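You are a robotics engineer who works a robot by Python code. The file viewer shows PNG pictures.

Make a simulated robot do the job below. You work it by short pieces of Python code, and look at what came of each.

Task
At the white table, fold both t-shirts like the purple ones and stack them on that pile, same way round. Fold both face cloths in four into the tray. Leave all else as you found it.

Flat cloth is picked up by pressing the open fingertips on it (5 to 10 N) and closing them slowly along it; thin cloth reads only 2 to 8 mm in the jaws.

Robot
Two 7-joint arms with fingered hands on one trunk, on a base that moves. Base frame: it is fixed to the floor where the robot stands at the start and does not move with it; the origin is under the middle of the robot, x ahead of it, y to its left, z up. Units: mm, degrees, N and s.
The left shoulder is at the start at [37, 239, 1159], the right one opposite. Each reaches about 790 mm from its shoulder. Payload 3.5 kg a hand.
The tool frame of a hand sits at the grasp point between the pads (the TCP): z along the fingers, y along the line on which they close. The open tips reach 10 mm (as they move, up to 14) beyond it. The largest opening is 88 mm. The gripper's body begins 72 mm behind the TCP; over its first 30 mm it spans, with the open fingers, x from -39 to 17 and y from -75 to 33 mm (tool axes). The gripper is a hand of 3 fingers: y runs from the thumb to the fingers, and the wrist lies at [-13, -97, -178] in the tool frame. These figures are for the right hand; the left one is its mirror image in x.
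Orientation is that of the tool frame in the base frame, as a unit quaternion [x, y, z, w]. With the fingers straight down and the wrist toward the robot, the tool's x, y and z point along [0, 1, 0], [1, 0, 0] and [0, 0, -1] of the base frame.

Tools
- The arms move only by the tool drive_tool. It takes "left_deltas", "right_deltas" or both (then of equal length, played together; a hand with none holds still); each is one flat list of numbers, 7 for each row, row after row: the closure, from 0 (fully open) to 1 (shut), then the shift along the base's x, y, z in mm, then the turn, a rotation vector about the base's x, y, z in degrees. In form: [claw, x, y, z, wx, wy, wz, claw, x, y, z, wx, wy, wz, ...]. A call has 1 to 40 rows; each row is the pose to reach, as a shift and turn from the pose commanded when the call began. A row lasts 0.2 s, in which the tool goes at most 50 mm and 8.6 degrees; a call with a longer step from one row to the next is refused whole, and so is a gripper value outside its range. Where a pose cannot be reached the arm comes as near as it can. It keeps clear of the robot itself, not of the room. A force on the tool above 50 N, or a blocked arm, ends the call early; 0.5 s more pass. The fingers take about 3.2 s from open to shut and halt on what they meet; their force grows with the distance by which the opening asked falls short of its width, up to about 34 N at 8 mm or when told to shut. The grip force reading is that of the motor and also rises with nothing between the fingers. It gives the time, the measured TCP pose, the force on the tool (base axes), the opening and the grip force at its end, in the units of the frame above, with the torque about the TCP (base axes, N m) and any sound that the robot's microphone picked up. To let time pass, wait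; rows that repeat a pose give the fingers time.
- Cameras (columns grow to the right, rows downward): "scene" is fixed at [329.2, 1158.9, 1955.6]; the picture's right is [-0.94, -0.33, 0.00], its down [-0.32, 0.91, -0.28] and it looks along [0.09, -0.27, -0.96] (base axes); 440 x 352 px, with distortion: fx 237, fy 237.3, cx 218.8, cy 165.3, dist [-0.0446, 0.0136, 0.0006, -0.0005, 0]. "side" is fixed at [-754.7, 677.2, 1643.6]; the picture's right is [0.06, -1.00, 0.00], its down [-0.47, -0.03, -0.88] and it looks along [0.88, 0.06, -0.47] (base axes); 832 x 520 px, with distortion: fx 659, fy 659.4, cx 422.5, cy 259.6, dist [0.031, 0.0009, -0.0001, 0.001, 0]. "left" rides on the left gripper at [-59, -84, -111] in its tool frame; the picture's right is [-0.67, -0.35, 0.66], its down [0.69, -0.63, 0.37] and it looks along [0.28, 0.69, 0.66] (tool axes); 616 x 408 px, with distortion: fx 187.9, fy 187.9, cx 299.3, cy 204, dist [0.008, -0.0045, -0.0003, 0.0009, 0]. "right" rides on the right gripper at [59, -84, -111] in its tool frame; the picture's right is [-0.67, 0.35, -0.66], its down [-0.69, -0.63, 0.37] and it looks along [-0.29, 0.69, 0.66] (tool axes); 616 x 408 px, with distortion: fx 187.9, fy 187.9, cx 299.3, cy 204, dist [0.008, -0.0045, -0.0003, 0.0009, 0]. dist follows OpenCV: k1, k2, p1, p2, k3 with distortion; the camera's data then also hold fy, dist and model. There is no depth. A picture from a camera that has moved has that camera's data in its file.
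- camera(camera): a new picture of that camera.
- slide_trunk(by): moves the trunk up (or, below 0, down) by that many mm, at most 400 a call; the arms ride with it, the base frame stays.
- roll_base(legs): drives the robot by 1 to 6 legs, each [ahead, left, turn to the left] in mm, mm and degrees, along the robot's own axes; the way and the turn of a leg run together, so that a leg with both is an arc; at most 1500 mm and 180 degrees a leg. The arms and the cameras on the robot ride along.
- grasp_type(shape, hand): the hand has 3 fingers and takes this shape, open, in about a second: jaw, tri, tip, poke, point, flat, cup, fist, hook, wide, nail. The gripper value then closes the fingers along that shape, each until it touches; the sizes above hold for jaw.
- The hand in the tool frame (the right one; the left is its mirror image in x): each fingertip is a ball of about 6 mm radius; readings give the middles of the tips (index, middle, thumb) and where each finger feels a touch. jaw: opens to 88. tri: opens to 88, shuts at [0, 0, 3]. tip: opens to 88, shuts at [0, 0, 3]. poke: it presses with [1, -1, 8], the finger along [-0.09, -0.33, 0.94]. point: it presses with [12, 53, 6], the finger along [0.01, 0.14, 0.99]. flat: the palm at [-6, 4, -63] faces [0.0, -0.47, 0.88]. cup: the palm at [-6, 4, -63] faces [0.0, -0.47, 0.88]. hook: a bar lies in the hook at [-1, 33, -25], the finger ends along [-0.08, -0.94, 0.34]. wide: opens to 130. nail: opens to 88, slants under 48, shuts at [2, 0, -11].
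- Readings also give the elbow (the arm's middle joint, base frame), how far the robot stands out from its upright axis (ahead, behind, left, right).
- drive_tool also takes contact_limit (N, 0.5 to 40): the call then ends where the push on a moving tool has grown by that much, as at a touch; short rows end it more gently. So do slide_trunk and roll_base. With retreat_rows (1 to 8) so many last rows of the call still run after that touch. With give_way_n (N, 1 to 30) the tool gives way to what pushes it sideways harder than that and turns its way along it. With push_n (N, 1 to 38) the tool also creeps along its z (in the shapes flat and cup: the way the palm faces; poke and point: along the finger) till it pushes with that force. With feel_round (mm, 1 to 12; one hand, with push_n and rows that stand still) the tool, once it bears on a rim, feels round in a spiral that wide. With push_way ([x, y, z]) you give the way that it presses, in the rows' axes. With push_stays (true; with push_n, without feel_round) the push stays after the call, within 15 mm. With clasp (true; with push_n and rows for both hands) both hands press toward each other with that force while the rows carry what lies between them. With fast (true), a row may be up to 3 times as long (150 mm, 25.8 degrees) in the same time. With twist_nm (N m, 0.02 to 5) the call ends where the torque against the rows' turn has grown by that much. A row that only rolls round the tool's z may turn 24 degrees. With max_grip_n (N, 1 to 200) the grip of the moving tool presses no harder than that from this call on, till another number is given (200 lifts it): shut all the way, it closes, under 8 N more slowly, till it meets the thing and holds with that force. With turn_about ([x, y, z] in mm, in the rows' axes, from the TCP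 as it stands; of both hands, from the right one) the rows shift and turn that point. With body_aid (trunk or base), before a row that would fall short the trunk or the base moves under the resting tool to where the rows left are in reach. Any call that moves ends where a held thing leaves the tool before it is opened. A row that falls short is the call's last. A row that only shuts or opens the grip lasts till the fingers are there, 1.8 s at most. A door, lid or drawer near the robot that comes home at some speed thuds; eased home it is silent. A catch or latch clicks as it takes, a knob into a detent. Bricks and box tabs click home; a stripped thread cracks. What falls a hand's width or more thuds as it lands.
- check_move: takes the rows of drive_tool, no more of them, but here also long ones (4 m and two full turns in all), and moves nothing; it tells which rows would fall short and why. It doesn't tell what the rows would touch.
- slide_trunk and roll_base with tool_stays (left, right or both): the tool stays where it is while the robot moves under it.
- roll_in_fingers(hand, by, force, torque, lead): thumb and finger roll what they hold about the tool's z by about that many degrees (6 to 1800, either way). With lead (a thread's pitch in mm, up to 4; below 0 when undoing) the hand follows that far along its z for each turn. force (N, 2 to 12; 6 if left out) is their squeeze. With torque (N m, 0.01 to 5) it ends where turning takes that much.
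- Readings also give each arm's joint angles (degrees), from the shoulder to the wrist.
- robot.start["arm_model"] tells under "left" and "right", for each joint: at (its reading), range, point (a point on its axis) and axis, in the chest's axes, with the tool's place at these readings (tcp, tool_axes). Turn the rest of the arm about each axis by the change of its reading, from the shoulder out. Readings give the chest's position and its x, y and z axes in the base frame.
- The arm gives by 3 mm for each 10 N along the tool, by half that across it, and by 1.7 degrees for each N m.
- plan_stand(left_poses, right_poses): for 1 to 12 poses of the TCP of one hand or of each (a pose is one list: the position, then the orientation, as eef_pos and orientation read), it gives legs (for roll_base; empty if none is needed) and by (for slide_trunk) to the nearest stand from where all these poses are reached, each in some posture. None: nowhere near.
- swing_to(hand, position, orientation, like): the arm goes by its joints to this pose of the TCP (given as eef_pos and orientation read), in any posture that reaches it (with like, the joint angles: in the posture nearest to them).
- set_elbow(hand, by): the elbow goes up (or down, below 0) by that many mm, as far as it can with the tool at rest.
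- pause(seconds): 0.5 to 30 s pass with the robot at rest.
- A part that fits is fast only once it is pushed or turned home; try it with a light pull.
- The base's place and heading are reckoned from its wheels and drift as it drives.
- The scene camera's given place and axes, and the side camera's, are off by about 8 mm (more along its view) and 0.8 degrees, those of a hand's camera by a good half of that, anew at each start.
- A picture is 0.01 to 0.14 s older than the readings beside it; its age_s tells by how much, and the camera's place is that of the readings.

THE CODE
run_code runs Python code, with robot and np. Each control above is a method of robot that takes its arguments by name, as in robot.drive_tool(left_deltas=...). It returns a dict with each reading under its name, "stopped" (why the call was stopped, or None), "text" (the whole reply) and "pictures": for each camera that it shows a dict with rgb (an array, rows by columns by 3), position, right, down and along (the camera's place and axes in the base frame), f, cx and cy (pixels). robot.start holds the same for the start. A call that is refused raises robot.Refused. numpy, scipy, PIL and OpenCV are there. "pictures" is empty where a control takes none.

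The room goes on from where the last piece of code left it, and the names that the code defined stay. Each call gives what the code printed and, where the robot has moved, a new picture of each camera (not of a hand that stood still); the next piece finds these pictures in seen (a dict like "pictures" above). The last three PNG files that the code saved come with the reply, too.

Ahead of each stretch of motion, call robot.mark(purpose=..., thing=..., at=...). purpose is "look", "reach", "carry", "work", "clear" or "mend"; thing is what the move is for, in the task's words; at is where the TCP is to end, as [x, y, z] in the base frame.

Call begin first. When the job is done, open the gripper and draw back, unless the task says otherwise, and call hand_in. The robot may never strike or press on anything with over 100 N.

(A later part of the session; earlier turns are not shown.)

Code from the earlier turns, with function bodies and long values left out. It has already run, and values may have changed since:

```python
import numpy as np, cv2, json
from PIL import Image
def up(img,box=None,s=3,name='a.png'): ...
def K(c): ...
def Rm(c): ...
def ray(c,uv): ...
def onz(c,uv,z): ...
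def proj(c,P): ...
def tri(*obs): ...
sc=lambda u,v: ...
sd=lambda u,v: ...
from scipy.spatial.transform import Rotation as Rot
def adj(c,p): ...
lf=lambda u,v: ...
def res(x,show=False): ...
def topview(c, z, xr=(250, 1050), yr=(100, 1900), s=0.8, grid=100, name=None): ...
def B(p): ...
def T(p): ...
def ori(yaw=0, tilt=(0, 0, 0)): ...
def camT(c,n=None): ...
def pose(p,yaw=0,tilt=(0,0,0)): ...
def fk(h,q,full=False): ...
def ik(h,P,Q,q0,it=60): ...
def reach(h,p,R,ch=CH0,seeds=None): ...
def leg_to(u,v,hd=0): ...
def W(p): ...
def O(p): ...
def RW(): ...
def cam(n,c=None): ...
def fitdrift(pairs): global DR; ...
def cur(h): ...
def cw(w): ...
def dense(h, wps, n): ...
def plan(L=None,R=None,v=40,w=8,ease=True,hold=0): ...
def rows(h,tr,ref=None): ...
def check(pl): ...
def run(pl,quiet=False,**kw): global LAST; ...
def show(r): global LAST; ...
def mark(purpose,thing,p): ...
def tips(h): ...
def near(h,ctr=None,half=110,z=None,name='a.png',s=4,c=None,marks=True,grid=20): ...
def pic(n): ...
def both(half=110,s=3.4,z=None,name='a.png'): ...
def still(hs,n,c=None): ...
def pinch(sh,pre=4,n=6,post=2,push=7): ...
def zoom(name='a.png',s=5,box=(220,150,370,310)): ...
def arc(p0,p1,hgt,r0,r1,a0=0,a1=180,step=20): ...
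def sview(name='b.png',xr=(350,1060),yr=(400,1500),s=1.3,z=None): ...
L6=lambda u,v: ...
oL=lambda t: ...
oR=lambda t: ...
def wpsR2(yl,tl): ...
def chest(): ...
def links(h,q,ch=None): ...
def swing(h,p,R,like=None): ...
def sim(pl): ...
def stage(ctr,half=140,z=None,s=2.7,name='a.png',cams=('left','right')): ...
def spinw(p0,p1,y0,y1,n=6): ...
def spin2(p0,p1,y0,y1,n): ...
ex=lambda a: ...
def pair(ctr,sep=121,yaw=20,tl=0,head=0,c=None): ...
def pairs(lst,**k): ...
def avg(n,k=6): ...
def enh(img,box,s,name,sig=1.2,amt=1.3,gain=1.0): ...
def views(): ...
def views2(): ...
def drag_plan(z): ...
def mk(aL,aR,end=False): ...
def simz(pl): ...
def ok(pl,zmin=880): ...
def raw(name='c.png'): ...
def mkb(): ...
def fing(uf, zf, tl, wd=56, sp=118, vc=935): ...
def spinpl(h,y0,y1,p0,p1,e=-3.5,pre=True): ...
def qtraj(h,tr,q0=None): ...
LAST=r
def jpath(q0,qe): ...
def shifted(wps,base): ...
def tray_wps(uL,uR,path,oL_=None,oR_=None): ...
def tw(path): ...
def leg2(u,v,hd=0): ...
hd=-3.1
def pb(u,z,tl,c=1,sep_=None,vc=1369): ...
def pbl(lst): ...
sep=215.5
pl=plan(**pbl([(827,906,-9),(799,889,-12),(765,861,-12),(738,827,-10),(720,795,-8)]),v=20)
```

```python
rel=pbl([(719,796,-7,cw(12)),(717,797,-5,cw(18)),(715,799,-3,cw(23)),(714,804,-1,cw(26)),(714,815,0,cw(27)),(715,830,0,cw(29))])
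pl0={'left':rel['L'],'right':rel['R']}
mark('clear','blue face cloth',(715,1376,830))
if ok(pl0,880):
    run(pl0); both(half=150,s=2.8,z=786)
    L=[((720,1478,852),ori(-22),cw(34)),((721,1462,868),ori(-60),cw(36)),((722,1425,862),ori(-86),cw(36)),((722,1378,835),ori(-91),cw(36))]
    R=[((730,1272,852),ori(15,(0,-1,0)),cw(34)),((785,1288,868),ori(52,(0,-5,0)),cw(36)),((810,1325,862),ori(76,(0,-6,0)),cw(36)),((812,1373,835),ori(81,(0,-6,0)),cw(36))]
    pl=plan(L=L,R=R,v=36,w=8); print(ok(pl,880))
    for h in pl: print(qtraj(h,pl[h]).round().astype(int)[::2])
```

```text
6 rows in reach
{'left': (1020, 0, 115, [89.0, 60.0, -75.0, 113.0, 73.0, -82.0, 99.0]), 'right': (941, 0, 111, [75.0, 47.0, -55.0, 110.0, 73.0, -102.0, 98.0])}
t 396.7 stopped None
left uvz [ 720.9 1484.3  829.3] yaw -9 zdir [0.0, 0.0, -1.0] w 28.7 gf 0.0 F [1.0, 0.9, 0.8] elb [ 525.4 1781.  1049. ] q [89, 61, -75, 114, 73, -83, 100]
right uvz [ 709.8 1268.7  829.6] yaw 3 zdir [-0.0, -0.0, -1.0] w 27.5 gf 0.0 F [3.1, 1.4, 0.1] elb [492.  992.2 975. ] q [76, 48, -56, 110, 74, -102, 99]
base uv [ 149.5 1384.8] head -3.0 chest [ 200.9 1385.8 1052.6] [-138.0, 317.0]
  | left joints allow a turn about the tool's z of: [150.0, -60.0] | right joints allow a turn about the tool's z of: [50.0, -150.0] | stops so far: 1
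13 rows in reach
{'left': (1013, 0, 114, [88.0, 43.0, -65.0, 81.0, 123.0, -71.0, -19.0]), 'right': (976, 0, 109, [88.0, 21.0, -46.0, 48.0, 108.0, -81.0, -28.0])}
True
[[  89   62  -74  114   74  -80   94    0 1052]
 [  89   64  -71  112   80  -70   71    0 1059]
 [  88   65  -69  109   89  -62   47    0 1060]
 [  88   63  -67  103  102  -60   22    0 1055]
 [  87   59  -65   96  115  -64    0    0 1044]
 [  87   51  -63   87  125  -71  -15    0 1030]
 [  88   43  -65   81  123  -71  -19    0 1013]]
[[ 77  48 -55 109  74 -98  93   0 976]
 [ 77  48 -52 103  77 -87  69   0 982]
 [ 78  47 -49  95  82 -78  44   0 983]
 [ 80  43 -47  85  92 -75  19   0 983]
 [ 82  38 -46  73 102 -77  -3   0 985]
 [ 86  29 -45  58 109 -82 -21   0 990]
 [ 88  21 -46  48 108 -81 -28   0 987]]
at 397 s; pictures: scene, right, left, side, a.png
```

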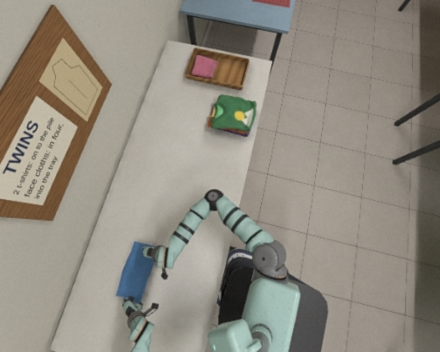

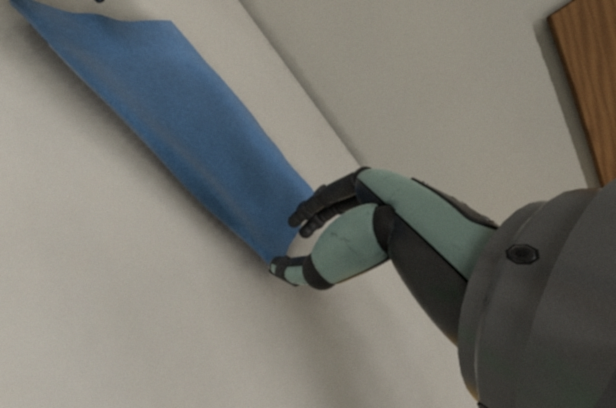

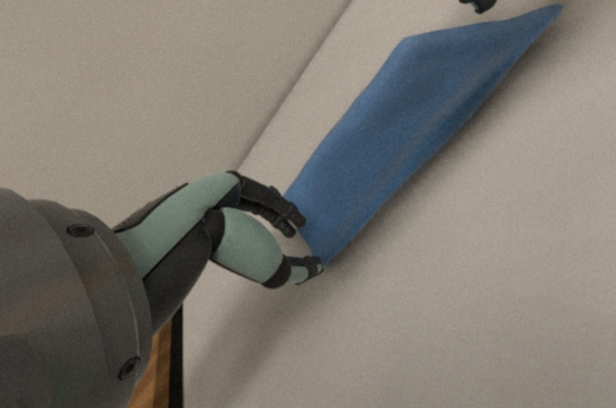

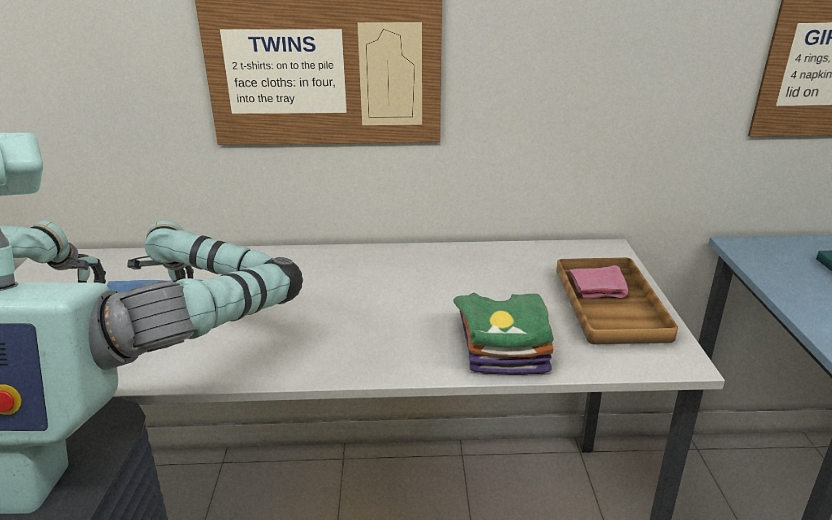

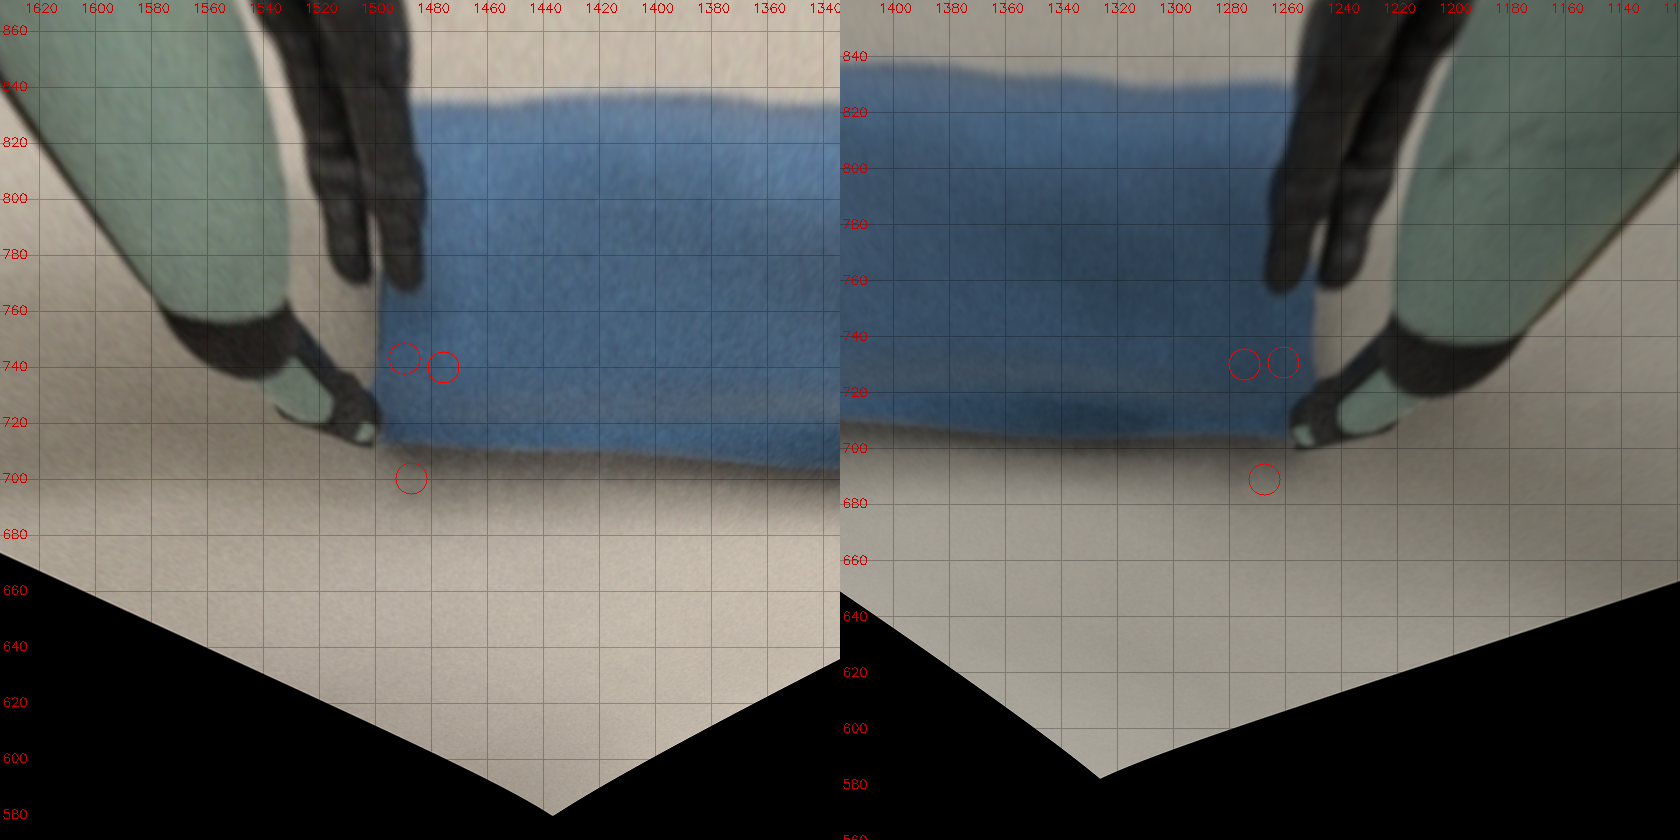

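```python
L=[((720,1478,852),ori(-22),cw(34)),((721,1462,868),ori(-60),cw(36)),((722,1425,862),ori(-86),cw(36)),((722,1379,836),ori(-90.5),cw(36)),((722,1375,818),ori(-90.5),cw(36))]
R=[((730,1272,852),ori(15,(0,-1,0)),cw(34)),((785,1288,868),ori(52,(0,-5,0)),cw(36)),((810,1325,862),ori(76,(0,-6,0)),cw(36)),((812,1369,836),ori(81,(0,-6.5,0)),cw(36)),((812,1373,818),ori(81,(0,-6.5,0)),cw(36))]
pl=plan(L=L,R=R,v=36,w=8)
if ok(pl,880):
    mark('reach','blue face cloth',(767,1374,795))
    run(pl); stage((768,1374),half=150,z=787,s=2.8); print(tips('left'),tips('right')); raw()
```

```text
13 rows in reach
{'left': (1004, 0, 114, [86.0, 42.0, -65.0, 80.0, 121.0, -69.0, -20.0]), 'right': (976, 0, 109, [87.0, 21.0, -46.0, 48.0, 107.0, -78.0, -30.0])}
t 400.4 stopped None
left uvz [ 722.6 1375.2  818.1] yaw -90 zdir [0.0, 0.01, -1.0] w 35.4 gf 0.1 F [0.2, 0.6, 2.5] elb [ 557.8 1700.3 1004. ] q [86, 42, -64, 81, 120, -70, -18]
right uvz [ 812.  1373.   818.4] yaw 81 zdir [0.11, -0.0, -0.99] w 35.0 gf 0.1 F [0.8, 0.4, 1.9] elb [ 537.3 1132.   977. ] q [86, 21, -44, 50, 106, -80, -29]
base uv [ 149.5 1384.8] head -3.0 chest [ 201.5 1386.  1052.7] [-138.0, 317.0]
  | left joints allow a turn about the tool's z of: [60.0, -140.0] | right joints allow a turn about the tool's z of: [80.0, -10.0] | stops so far: 1
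[[ 716.6 1351.9  815.5]
 [ 731.4 1350.8  815.5]
 [ 723.5 1399.   815.8]] [[ 811.4 1397.6  814.3]
 [ 825.3 1395.2  817.6]
 [ 807.7 1347.9  815.6]]
at 400 s; pictures: scene, right, left, side, a.png, c.png
```

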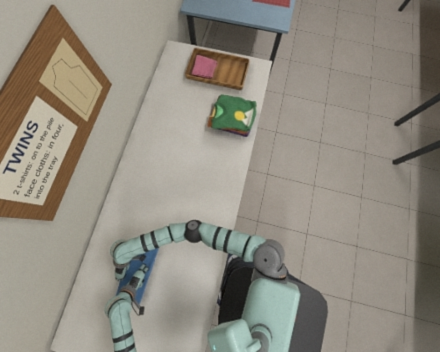

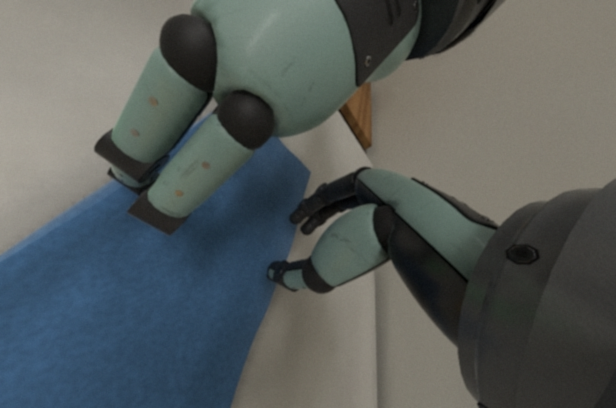

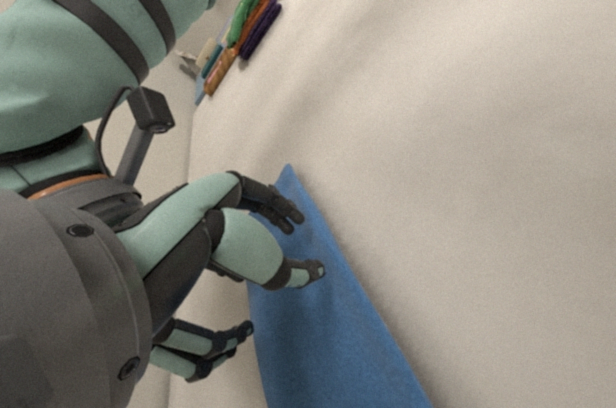

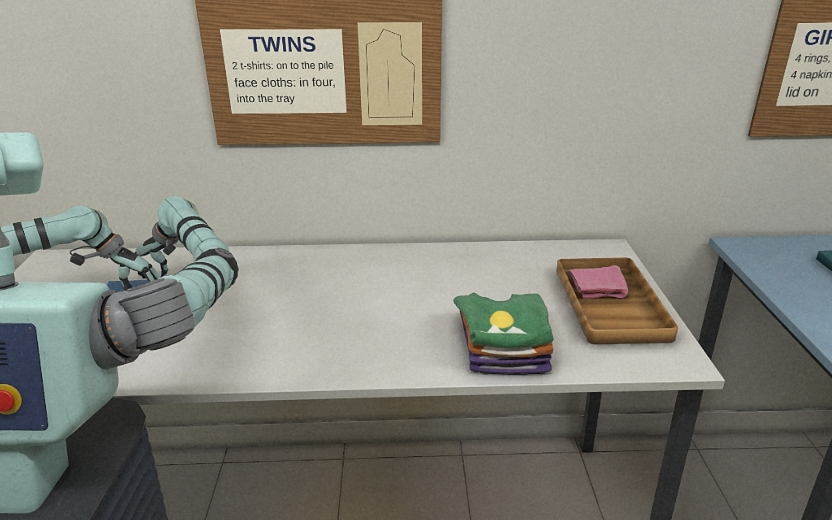

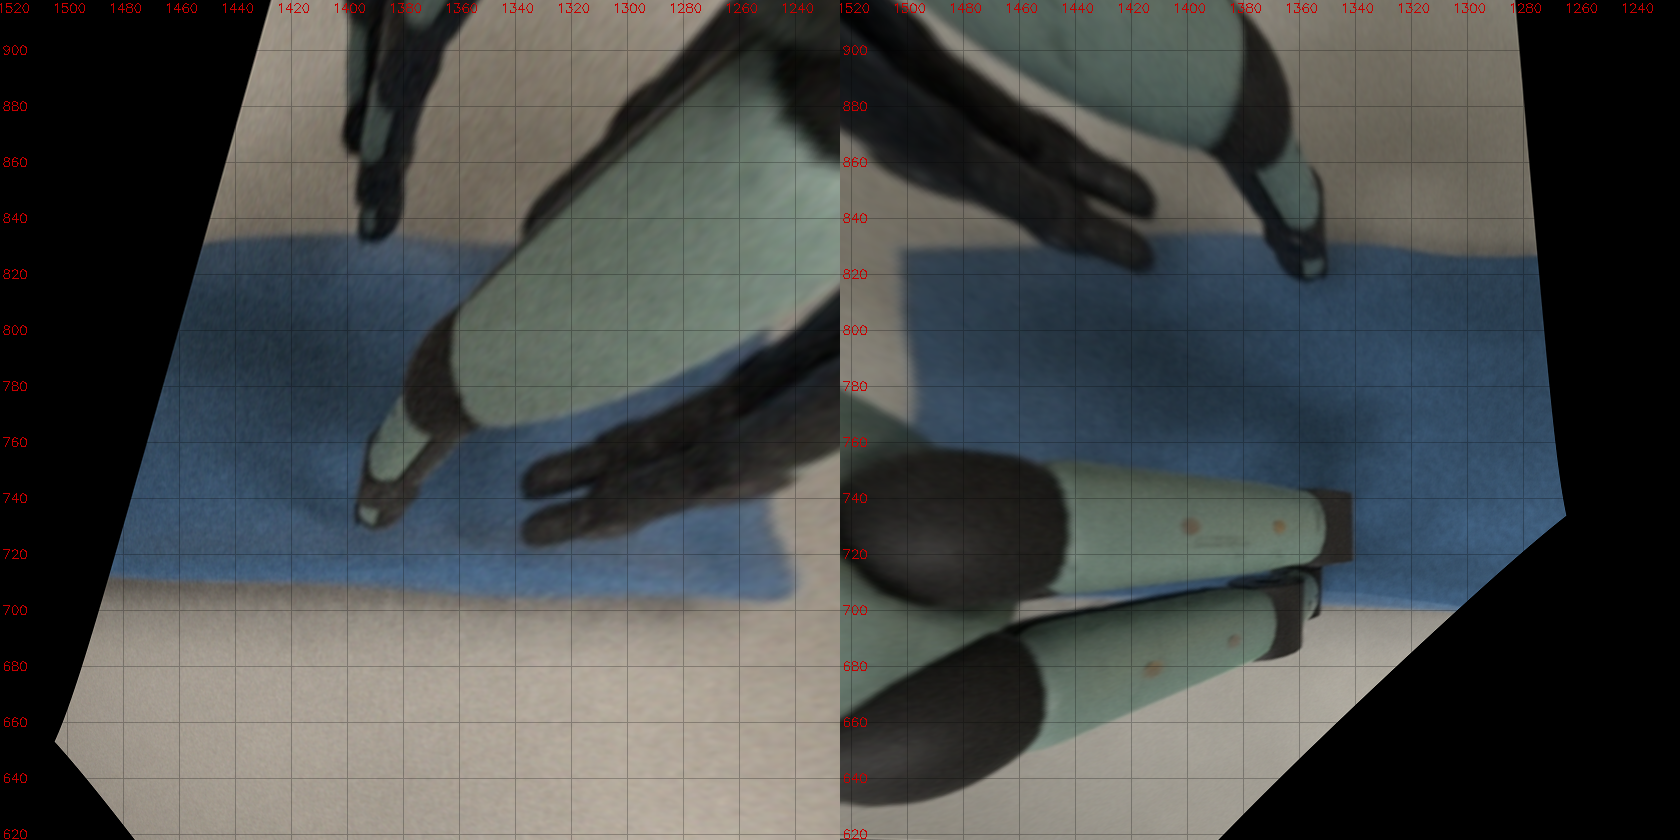

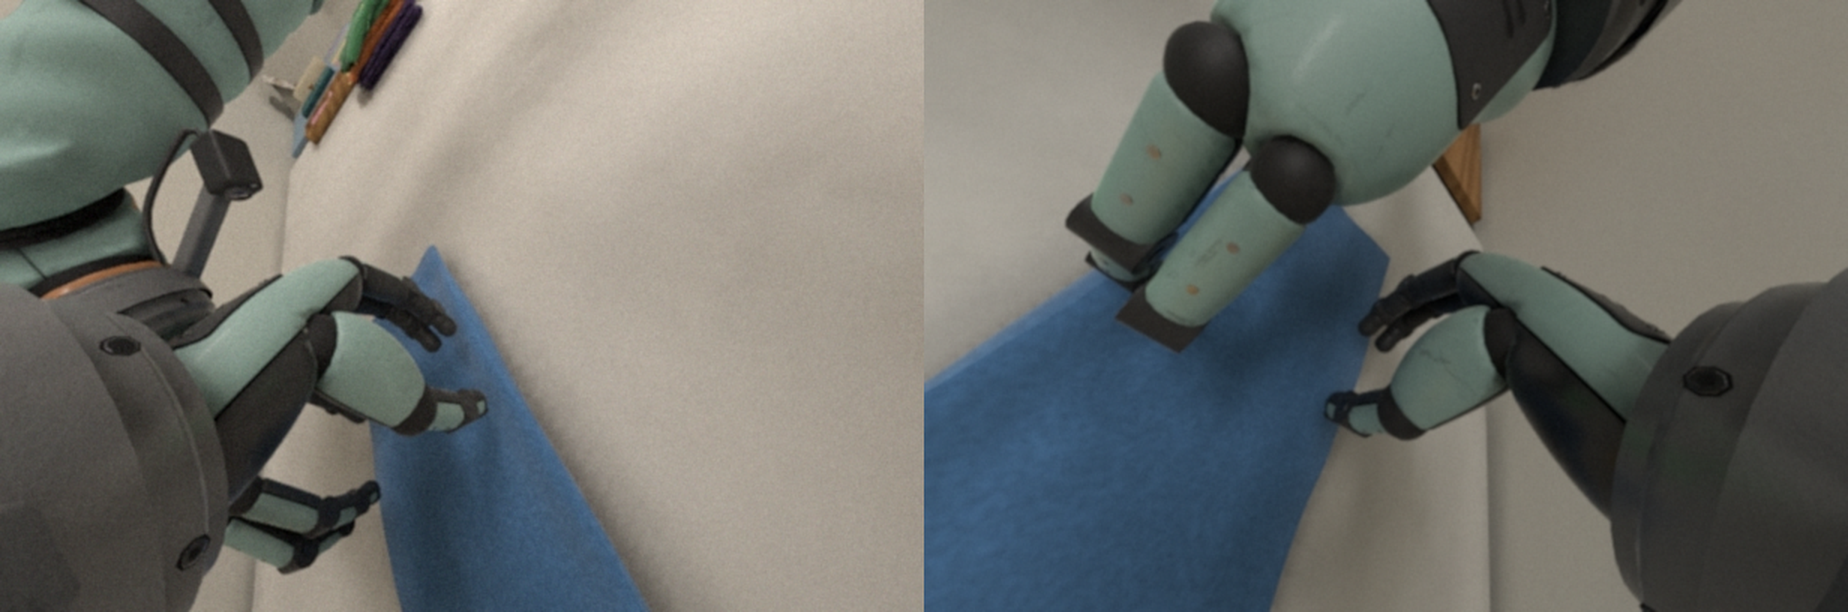

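```python
pl=plan(L=[((722,1374.5,795),ori(-90.5),cw(36))],R=[((810,1374,795),ori(81,(0,-6.5,0)),cw(36))],v=10,ease=False)
mark('work','blue face cloth',(766,1374,793))
run(pl,quiet=True); r=pinch({'left':(0,0),'right':(0,0)},pre=3,n=8,push=7); raw()
```

```text
t 405.4 stopped None
left uvz [ 721.4 1374.1  795.7] yaw -91 zdir [0.0, -0.0, -1.0] w 10.5 gf 11.4 F [0.8, 0.2, 5.4] elb [ 554.4 1697.8  988. ] q [83, 40, -64, 79, 118, -69, -21]
right uvz [ 810.1 1374.7  794.9] yaw 81 zdir [0.12, 0.0, -0.99] w 13.6 gf 11.7 F [1.5, 2.7, 7.9] elb [ 533.4 1133.6  964. ] q [84, 20, -45, 49, 104, -76, -31]
base uv [ 149.5 1384.8] head -3.0 chest [ 199.9 1385.9 1052.8] [-138.0, 317.0]
  | left joints allow a turn about the tool's z of: [60.0, -140.0] | right joints allow a turn about the tool's z of: [80.0, -10.0] | stops so far: 1
at 405 s; pictures: scene, right, left, side, c.png
```

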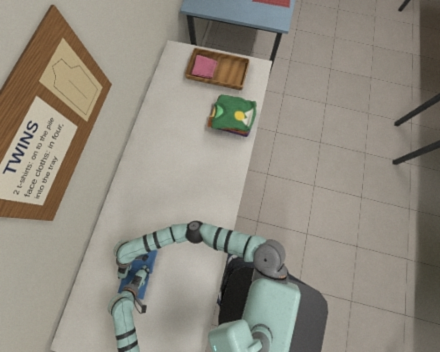

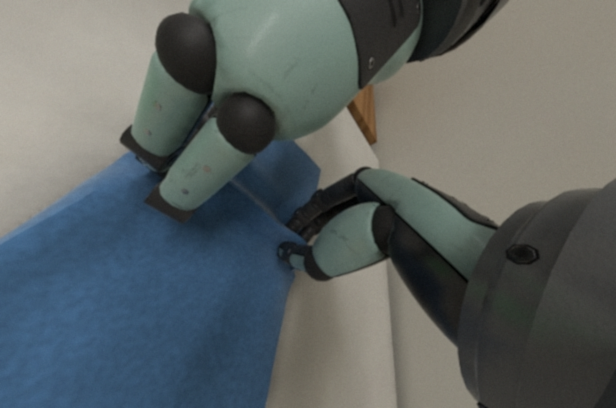

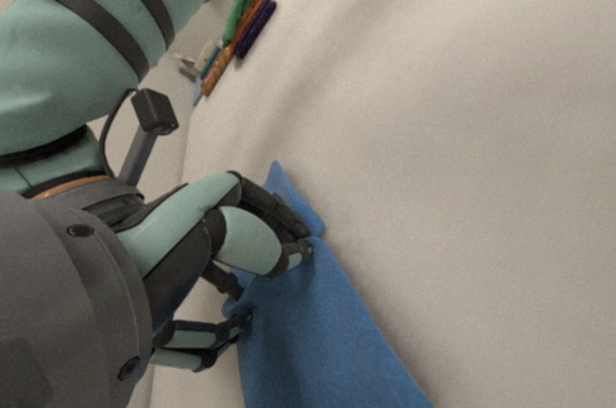

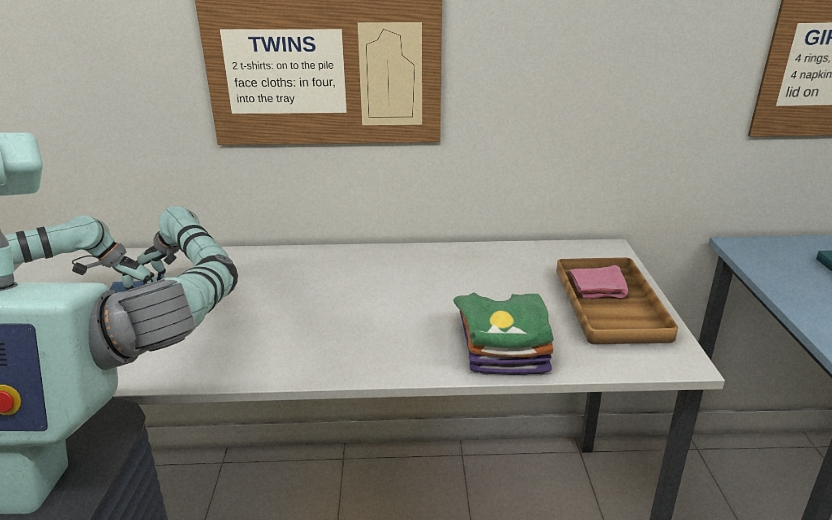

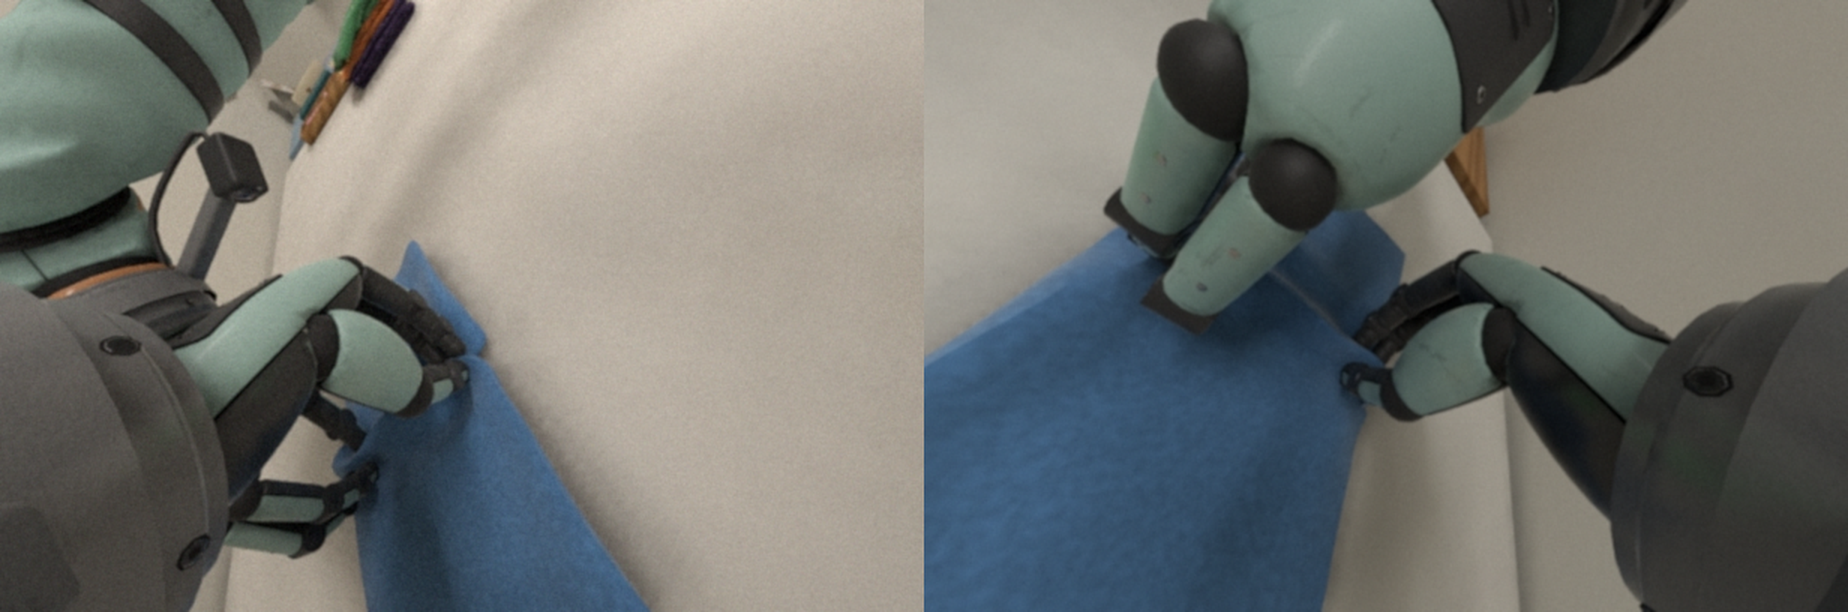

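```python
pathB=[(385,1040),(385,980),(384,925),(365,909),(330,905),(290,899),(255,887),(224,865),(202,838),(190,817),(186,807)]
for base in [(125,394),(60,394)]:
  for dz in (0,60,100):
    for h,u_,o_ in(('left',560,ori(-88,(0,-3,0))),('right',648,ori(83,(0,-7,0)))):
        w=shifted([((u_,v,z-dz),o_,1) for v,z in pathB],base); q=np.array(LAST[h+'_joint angles'],float); ch=chest(); out=[]
        D=np.r_[np.array(base)-W(list(LAST['robot x, y, heading'][:2])+[0])[:2],dz]
        for p,Rr,c_ in w:
            q,e=reach(h,p,Rr,ch,[q]); pts=links(h,q,ch)[0]; out.append((round(e),(pts[3]+D).round().tolist(),q.round().tolist()))
        print(base,dz,h,out[0],out[-1],max(o[0] for o in out))
```

```text
(125, 394) 0 left (0, [508.0, 755.0, 1146.0], [110.0, 60.0, -60.0, 113.0, 132.0, -77.0, 18.0]) (0, [542.0, 569.0, 1005.0], [95.0, 17.0, -76.0, 87.0, 89.0, -59.0, 21.0]) 0
(125, 394) 0 right (0, [511.0, 63.0, 1080.0], [100.0, 41.0, -44.0, 91.0, 124.0, -96.0, 13.0]) (0, [391.0, -69.0, 937.0], [55.0, 58.0, -33.0, 100.0, 115.0, -83.0, -24.0]) 0
(125, 394) 60 left (0, [513.0, 762.0, 1173.0], [103.0, 59.0, -62.0, 118.0, 122.0, -71.0, 17.0]) (0, [530.0, 567.0, 1021.0], [88.0, 14.0, -77.0, 82.0, 83.0, -56.0, 17.0]) 0
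(125, 394) 60 right (0, [507.0, 54.0, 1099.0], [92.0, 40.0, -45.0, 96.0, 117.0, -91.0, 11.0]) (0, [382.0, -61.0, 970.0], [51.0, 55.0, -35.0, 96.0, 110.0, -77.0, -32.0]) 0
(125, 394) 100 left (0, [515.0, 765.0, 1190.0], [98.0, 58.0, -64.0, 120.0, 115.0, -68.0, 17.0]) (0, [519.0, 564.0, 1034.0], [83.0, 12.0, -77.0, 78.0, 79.0, -53.0, 13.0]) 0
(125, 394) 100 right (0, [503.0, 50.0, 1113.0], [87.0, 40.0, -46.0, 98.0, 111.0, -88.0, 9.0]) (0, [377.0, -54.0, 994.0], [48.0, 52.0, -37.0, 93.0, 107.0, -73.0, -37.0]) 0
(60, 394) 0 left (0, [455.0, 736.0, 1134.0], [108.0, 55.0, -60.0, 98.0, 135.0, -82.0, 7.0]) (0, [474.0, 557.0, 1003.0], [95.0, 15.0, -72.0, 71.0, 100.0, -59.0, 3.0]) 0
(60, 394) 0 right (0, [455.0, 100.0, 1083.0], [102.0, 34.0, -43.0, 71.0, 124.0, -99.0, 1.0]) (0, [369.0, -29.0, 939.0], [64.0, 50.0, -34.0, 82.0, 117.0, -88.0, -31.0]) 0
(60, 394) 60 left (0, [458.0, 745.0, 1161.0], [101.0, 55.0, -62.0, 103.0, 127.0, -75.0, 6.0]) (0, [462.0, 551.0, 1024.0], [89.0, 11.0, -73.0, 66.0, 94.0, -55.0, -2.0]) 0
(60, 394) 60 right (0, [453.0, 89.0, 1103.0], [95.0, 34.0, -44.0, 76.0, 118.0, -93.0, -1.0]) (0, [361.0, -20.0, 972.0], [60.0, 46.0, -36.0, 77.0, 112.0, -82.0, -39.0]) 0
(60, 394) 100 left (0, [459.0, 748.0, 1179.0], [97.0, 54.0, -63.0, 105.0, 121.0, -71.0, 5.0]) (0, [451.0, 544.0, 1040.0], [85.0, 8.0, -73.0, 61.0, 92.0, -52.0, -7.0]) 0
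(60, 394) 100 right (0, [449.0, 84.0, 1118.0], [90.0, 33.0, -45.0, 79.0, 113.0, -90.0, -3.0]) (0, [357.0, -10.0, 996.0], [57.0, 44.0, -36.0, 73.0, 110.0, -79.0, -44.0]) 0
at 405 s; pictures: none, as the robot has not moved
```

```python
oLb,oRb=ori(-89.5,(0,-3,0)),ori(82,(0,-6.5,0))
L=[((721.5,1374,813),ori(-90.5),1),((719,1374,880),ori(-90.5),1),((706,1374,970),oLb,1),((695,1374,1042),oLb,1)]
R=[((809.5,1374.5,812),ori(81,(0,-6.5,0)),1),((806.5,1374.5,879),ori(81,(0,-6.5,0)),1),((793.5,1374,969),oRb,1),((782.5,1374,1041),oRb,1)]
pl=plan(L=L,R=R,v=25)
if ok(pl,900):
    mark('work','blue face cloth',(739,1374,1042))
    run(pl); raw(); up(pic('side')['rgb'],(60,130,230,300),5,'a.png')
```

```text
11 rows in reach
{'left': (994, 0, 87, [108.0, 50.0, -60.0, 85.0, 138.0, -86.0, -1.0]), 'right': (969, 0, 55, [106.0, 28.0, -42.0, 53.0, 123.0, -101.0, -8.0])}
t 408.0 stopped None
left uvz [ 695.4 1374.4 1040.6] yaw -89 zdir [0.04, 0.0, -1.0] w 10.0 gf 12.0 F [0.6, 0.6, 0.5] elb [ 553.3 1704.  1131. ] q [109, 50, -60, 85, 138, -87, 0]
right uvz [ 782.4 1373.4 1038.7] yaw 82 zdir [0.11, 0.0, -0.99] w 8.7 gf 12.1 F [-1.0, 0.4, 0.5] elb [ 546.4 1125.6 1093. ] q [105, 28, -40, 54, 123, -102, -7]
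base uv [ 149.5 1384.8] head -3.0 chest [ 201.2 1386.  1053.2] [-138.0, 317.0]
  | left joints allow a turn about the tool's z of: [40.0, -130.0] | right joints allow a turn about the tool's z of: [80.0, -20.0] | stops so far: 1
at 409 s; pictures: scene, right, left, side, c.png, a.png
```

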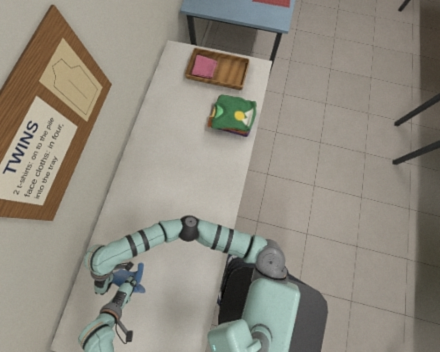

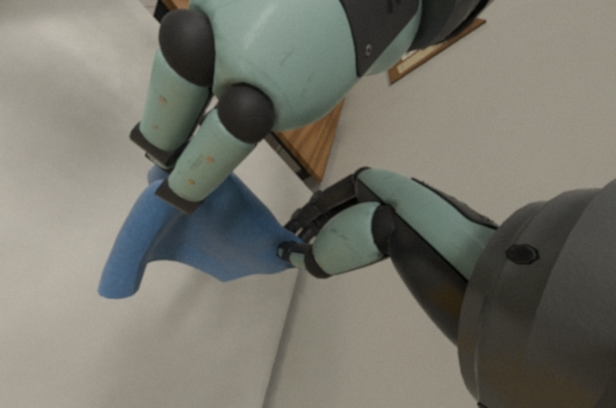

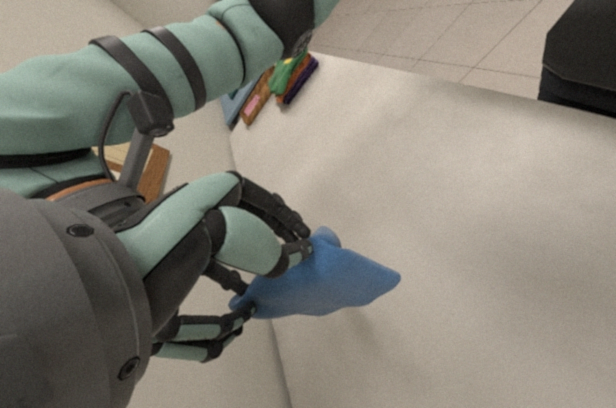

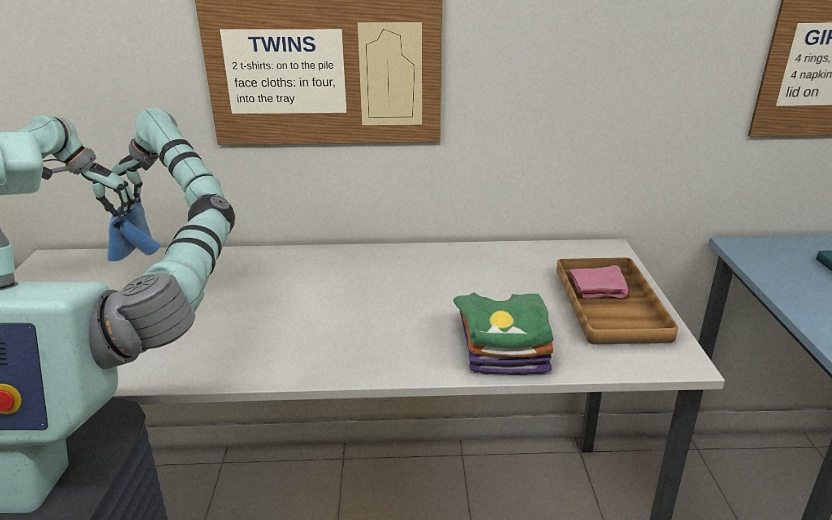

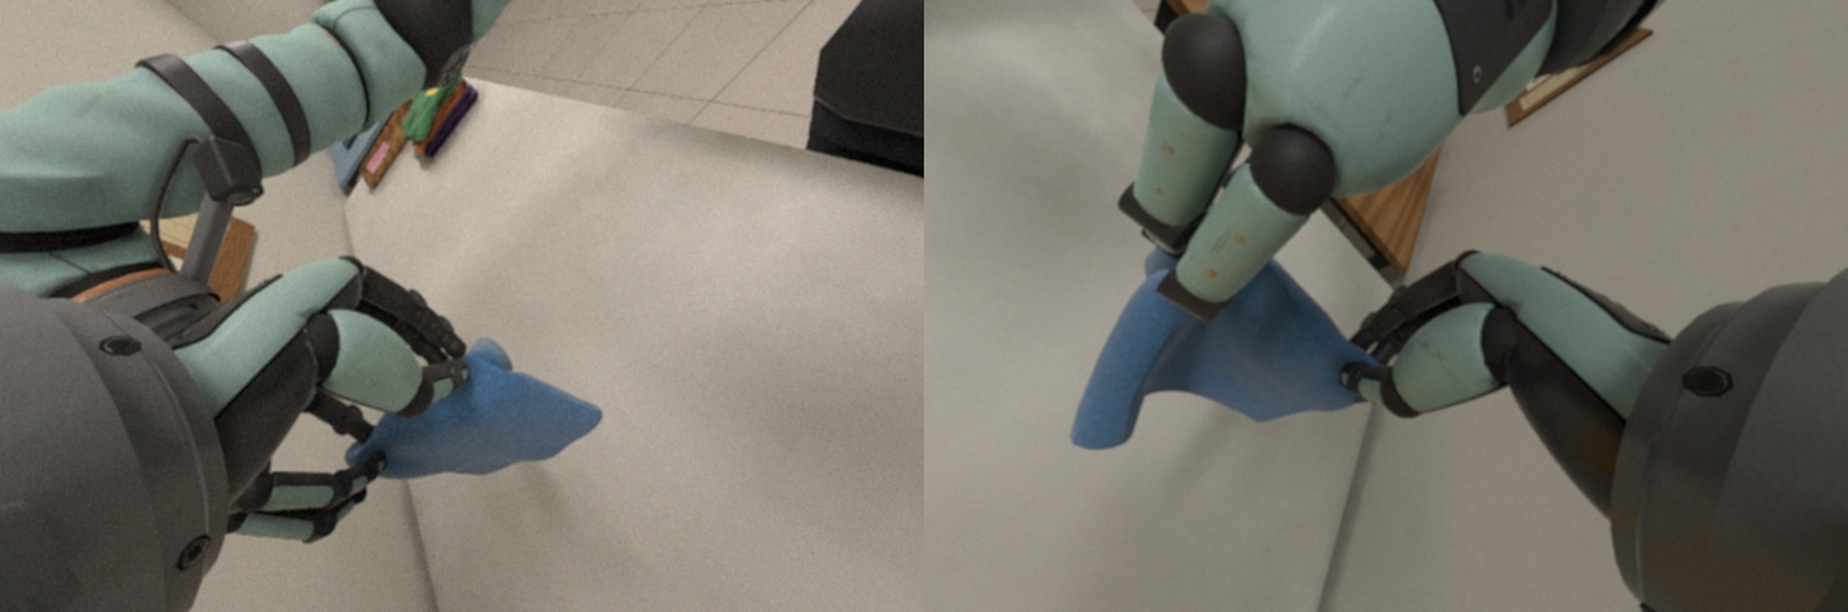

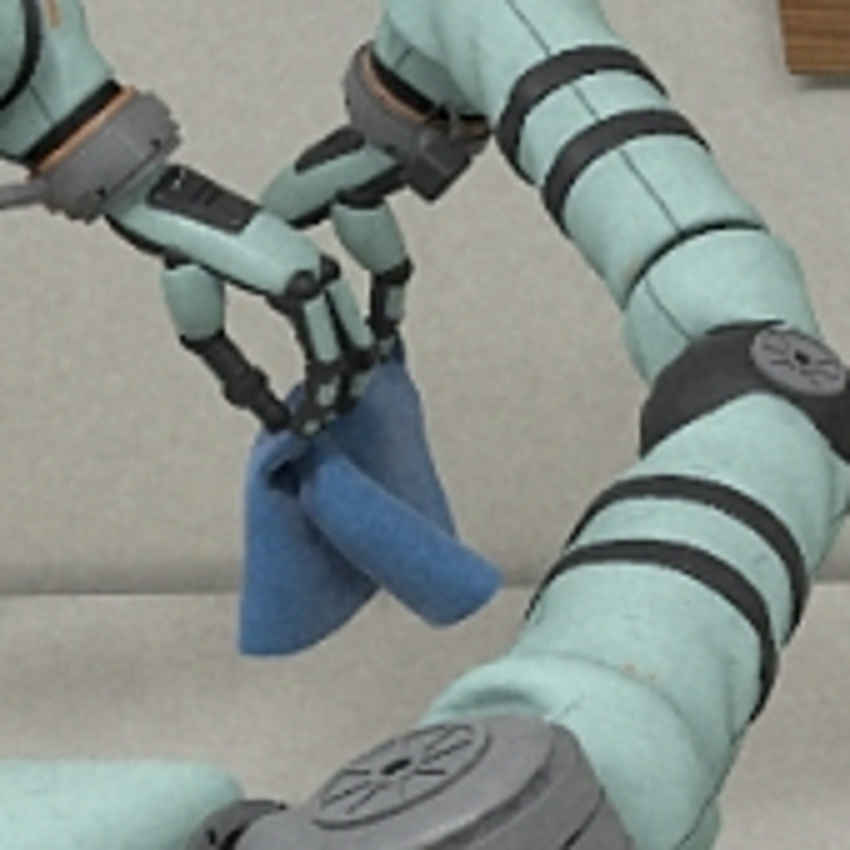

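```python
pathB=[(120,1040),(90,980),(82,925),(100,909),(135,905),(175,899),(210,887),(241,865),(263,838),(275,817),(279,807)]
for base in [(15,290),(15,230),(15,170),(60,230)]:
  for dz in (0,50):
    for h,u_,o_ in(('left',560,oLb),('right',648,oRb)):
        w=shifted([((u_,v,z-dz),o_,1) for v,z in pathB],base); q=np.array(LAST[h+'_joint angles'],float); ch=chest(); out=[]
        D=np.r_[np.array(base)-W(list(LAST['robot x, y, heading'][:2])+[0])[:2],dz]
        for p,Rr,c_ in w:
            q,e=reach(h,p,Rr,ch,[q]); pts=links(h,q,ch)[0]; out.append((round(e),(pts[3]+D).round().tolist(),q.round()[3]))
        print(base,dz,h,out[2],out[-1],max(o[0] for o in out))
# height of the pile and of the hanging tips
cd=pic('side'); cs=pic('scene')
print('left-half tip',onz(pic('left'),(398,277),920),' right-half tip (side,right cam)',tri((cd,(153,249)),(pic('right'),(117,293))))
```

```text
(15, 290) 0 left (0, [431.0, 433.0, 1076.0], np.float64(58.0)) (0, [419.0, 624.0, 1004.0], np.float64(91.0)) 0
(15, 290) 0 right (0, [370.0, -101.0, 1004.0], np.float64(67.0)) (0, [394.0, 18.0, 946.0], np.float64(61.0)) 0
(15, 290) 50 left (0, [431.0, 434.0, 1096.0], np.float64(58.0)) (0, [414.0, 619.0, 1025.0], np.float64(88.0)) 0
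(15, 290) 50 right (0, [363.0, -101.0, 1027.0], np.float64(68.0)) (0, [385.0, 26.0, 974.0], np.float64(57.0)) 0
(15, 230) 0 left (0, [443.0, 438.0, 1072.0], np.float64(73.0)) (0, [397.0, 610.0, 1002.0], np.float64(96.0)) 0
(15, 230) 0 right (0, [384.0, -134.0, 1003.0], np.float64(69.0)) (0, [400.0, 7.0, 959.0], np.float64(53.0)) 0
(15, 230) 50 left (0, [442.0, 440.0, 1091.0], np.float64(73.0)) (0, [393.0, 605.0, 1024.0], np.float64(92.0)) 0
(15, 230) 50 right (0, [377.0, -135.0, 1025.0], np.float64(70.0)) (0, [391.0, 16.0, 988.0], np.float64(47.0)) 0
(15, 170) 0 left (0, [441.0, 437.0, 1067.0], np.float64(83.0)) (0, [370.0, 589.0, 1003.0], np.float64(98.0)) 0
(15, 170) 0 right (0, [398.0, -161.0, 1007.0], np.float64(68.0)) (0, [397.0, 8.0, 982.0], np.float64(37.0)) 0
(15, 170) 50 left (0, [440.0, 438.0, 1087.0], np.float64(84.0)) (0, [368.0, 583.0, 1027.0], np.float64(94.0)) 0
(15, 170) 50 right (0, [391.0, -162.0, 1028.0], np.float64(69.0)) (0, [387.0, 26.0, 1018.0], np.float64(28.0)) 0
(60, 230) 0 left (0, [488.0, 455.0, 1078.0], np.float64(85.0)) (0, [431.0, 630.0, 1010.0], np.float64(107.0)) 0
(60, 230) 0 right (0, [409.0, -166.0, 990.0], np.float64(85.0)) (0, [435.0, -27.0, 933.0], np.float64(71.0)) 0
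(60, 230) 50 left (0, [488.0, 456.0, 1097.0], np.float64(86.0)) (0, [428.0, 625.0, 1033.0], np.float64(104.0)) 0
(60, 230) 50 right (0, [400.0, -167.0, 1012.0], np.float64(85.0)) (0, [423.0, -20.0, 959.0], np.float64(67.0)) 0
left-half tip [ 677.1 1408.6  920. ]  right-half tip (side,right cam) (array([ 715.5, 1316.3,  939.2]), [7.9, 7.9])
at 409 s; pictures: none, as the robot has not moved
```

```python
hs=[]
for sp,uv in (((454,300),(610,625)),((473,333),(425,597)),((512,294),(628,487))):
    px=proj(cs,np.array([[uv[0],uv[1],850.]])); px=np.array(px).reshape(-1)[:2]
    t_=tri((cd,sp),(cs,tuple(px))); print(t_); hs.append(t_[0][2])
if max(hs)<903:
    mark('carry','blue face cloth',(604,210,1040))
    lg=leg2(15,220,-3.0); print(lg)
    r=robot.roll_base(legs=[lg]); show(r)
    cl,cr,cs=pic('left'),pic('right'),pic('scene')
    ims=[np.array(topview(c_,820,xr=(480,900),yr=(40,440),s=1.6,grid=50,name='tmp.jpg')) for c_ in (cl,cr,cs)]
    Image.fromarray(np.hstack(ims)).save('b.png'); raw()
```

```text
(array([610.2, 625. , 846.9]), [1.3, 1.3])
(array([426. , 606.6, 879. ]), [3.8, 3.8])
(array([627.9, 488. , 849.2]), [1.3, 1.3])
[-72.9799929973908, -1170.2299413996434, 0.03270918676590551]
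t 415.2 stopped None
left uvz [ 561.3  202.6 1040.1] yaw -89 zdir [0.04, 0.0, -1.0] w 10.0 gf 11.7 F [0.5, 0.5, 2.4] elb [ 415.6  530.4 1130. ] q [109, 50, -60, 85, 138, -87, 0]
right uvz [ 648.6  203.  1039.1] yaw 83 zdir [0.11, 0.0, -0.99] w 8.8 gf 12.3 F [0.0, 2.6, 0.4] elb [ 415.8  -48.  1093. ] q [105, 28, -40, 54, 123, -102, -7]
base uv [ 11.7 209.5] head -2.8 chest [  67.5  208.6 1053.3] [-138.0, 317.0]
  | stops so far: 1
at 416 s; pictures: scene, right, left, side, b.png, c.png
```

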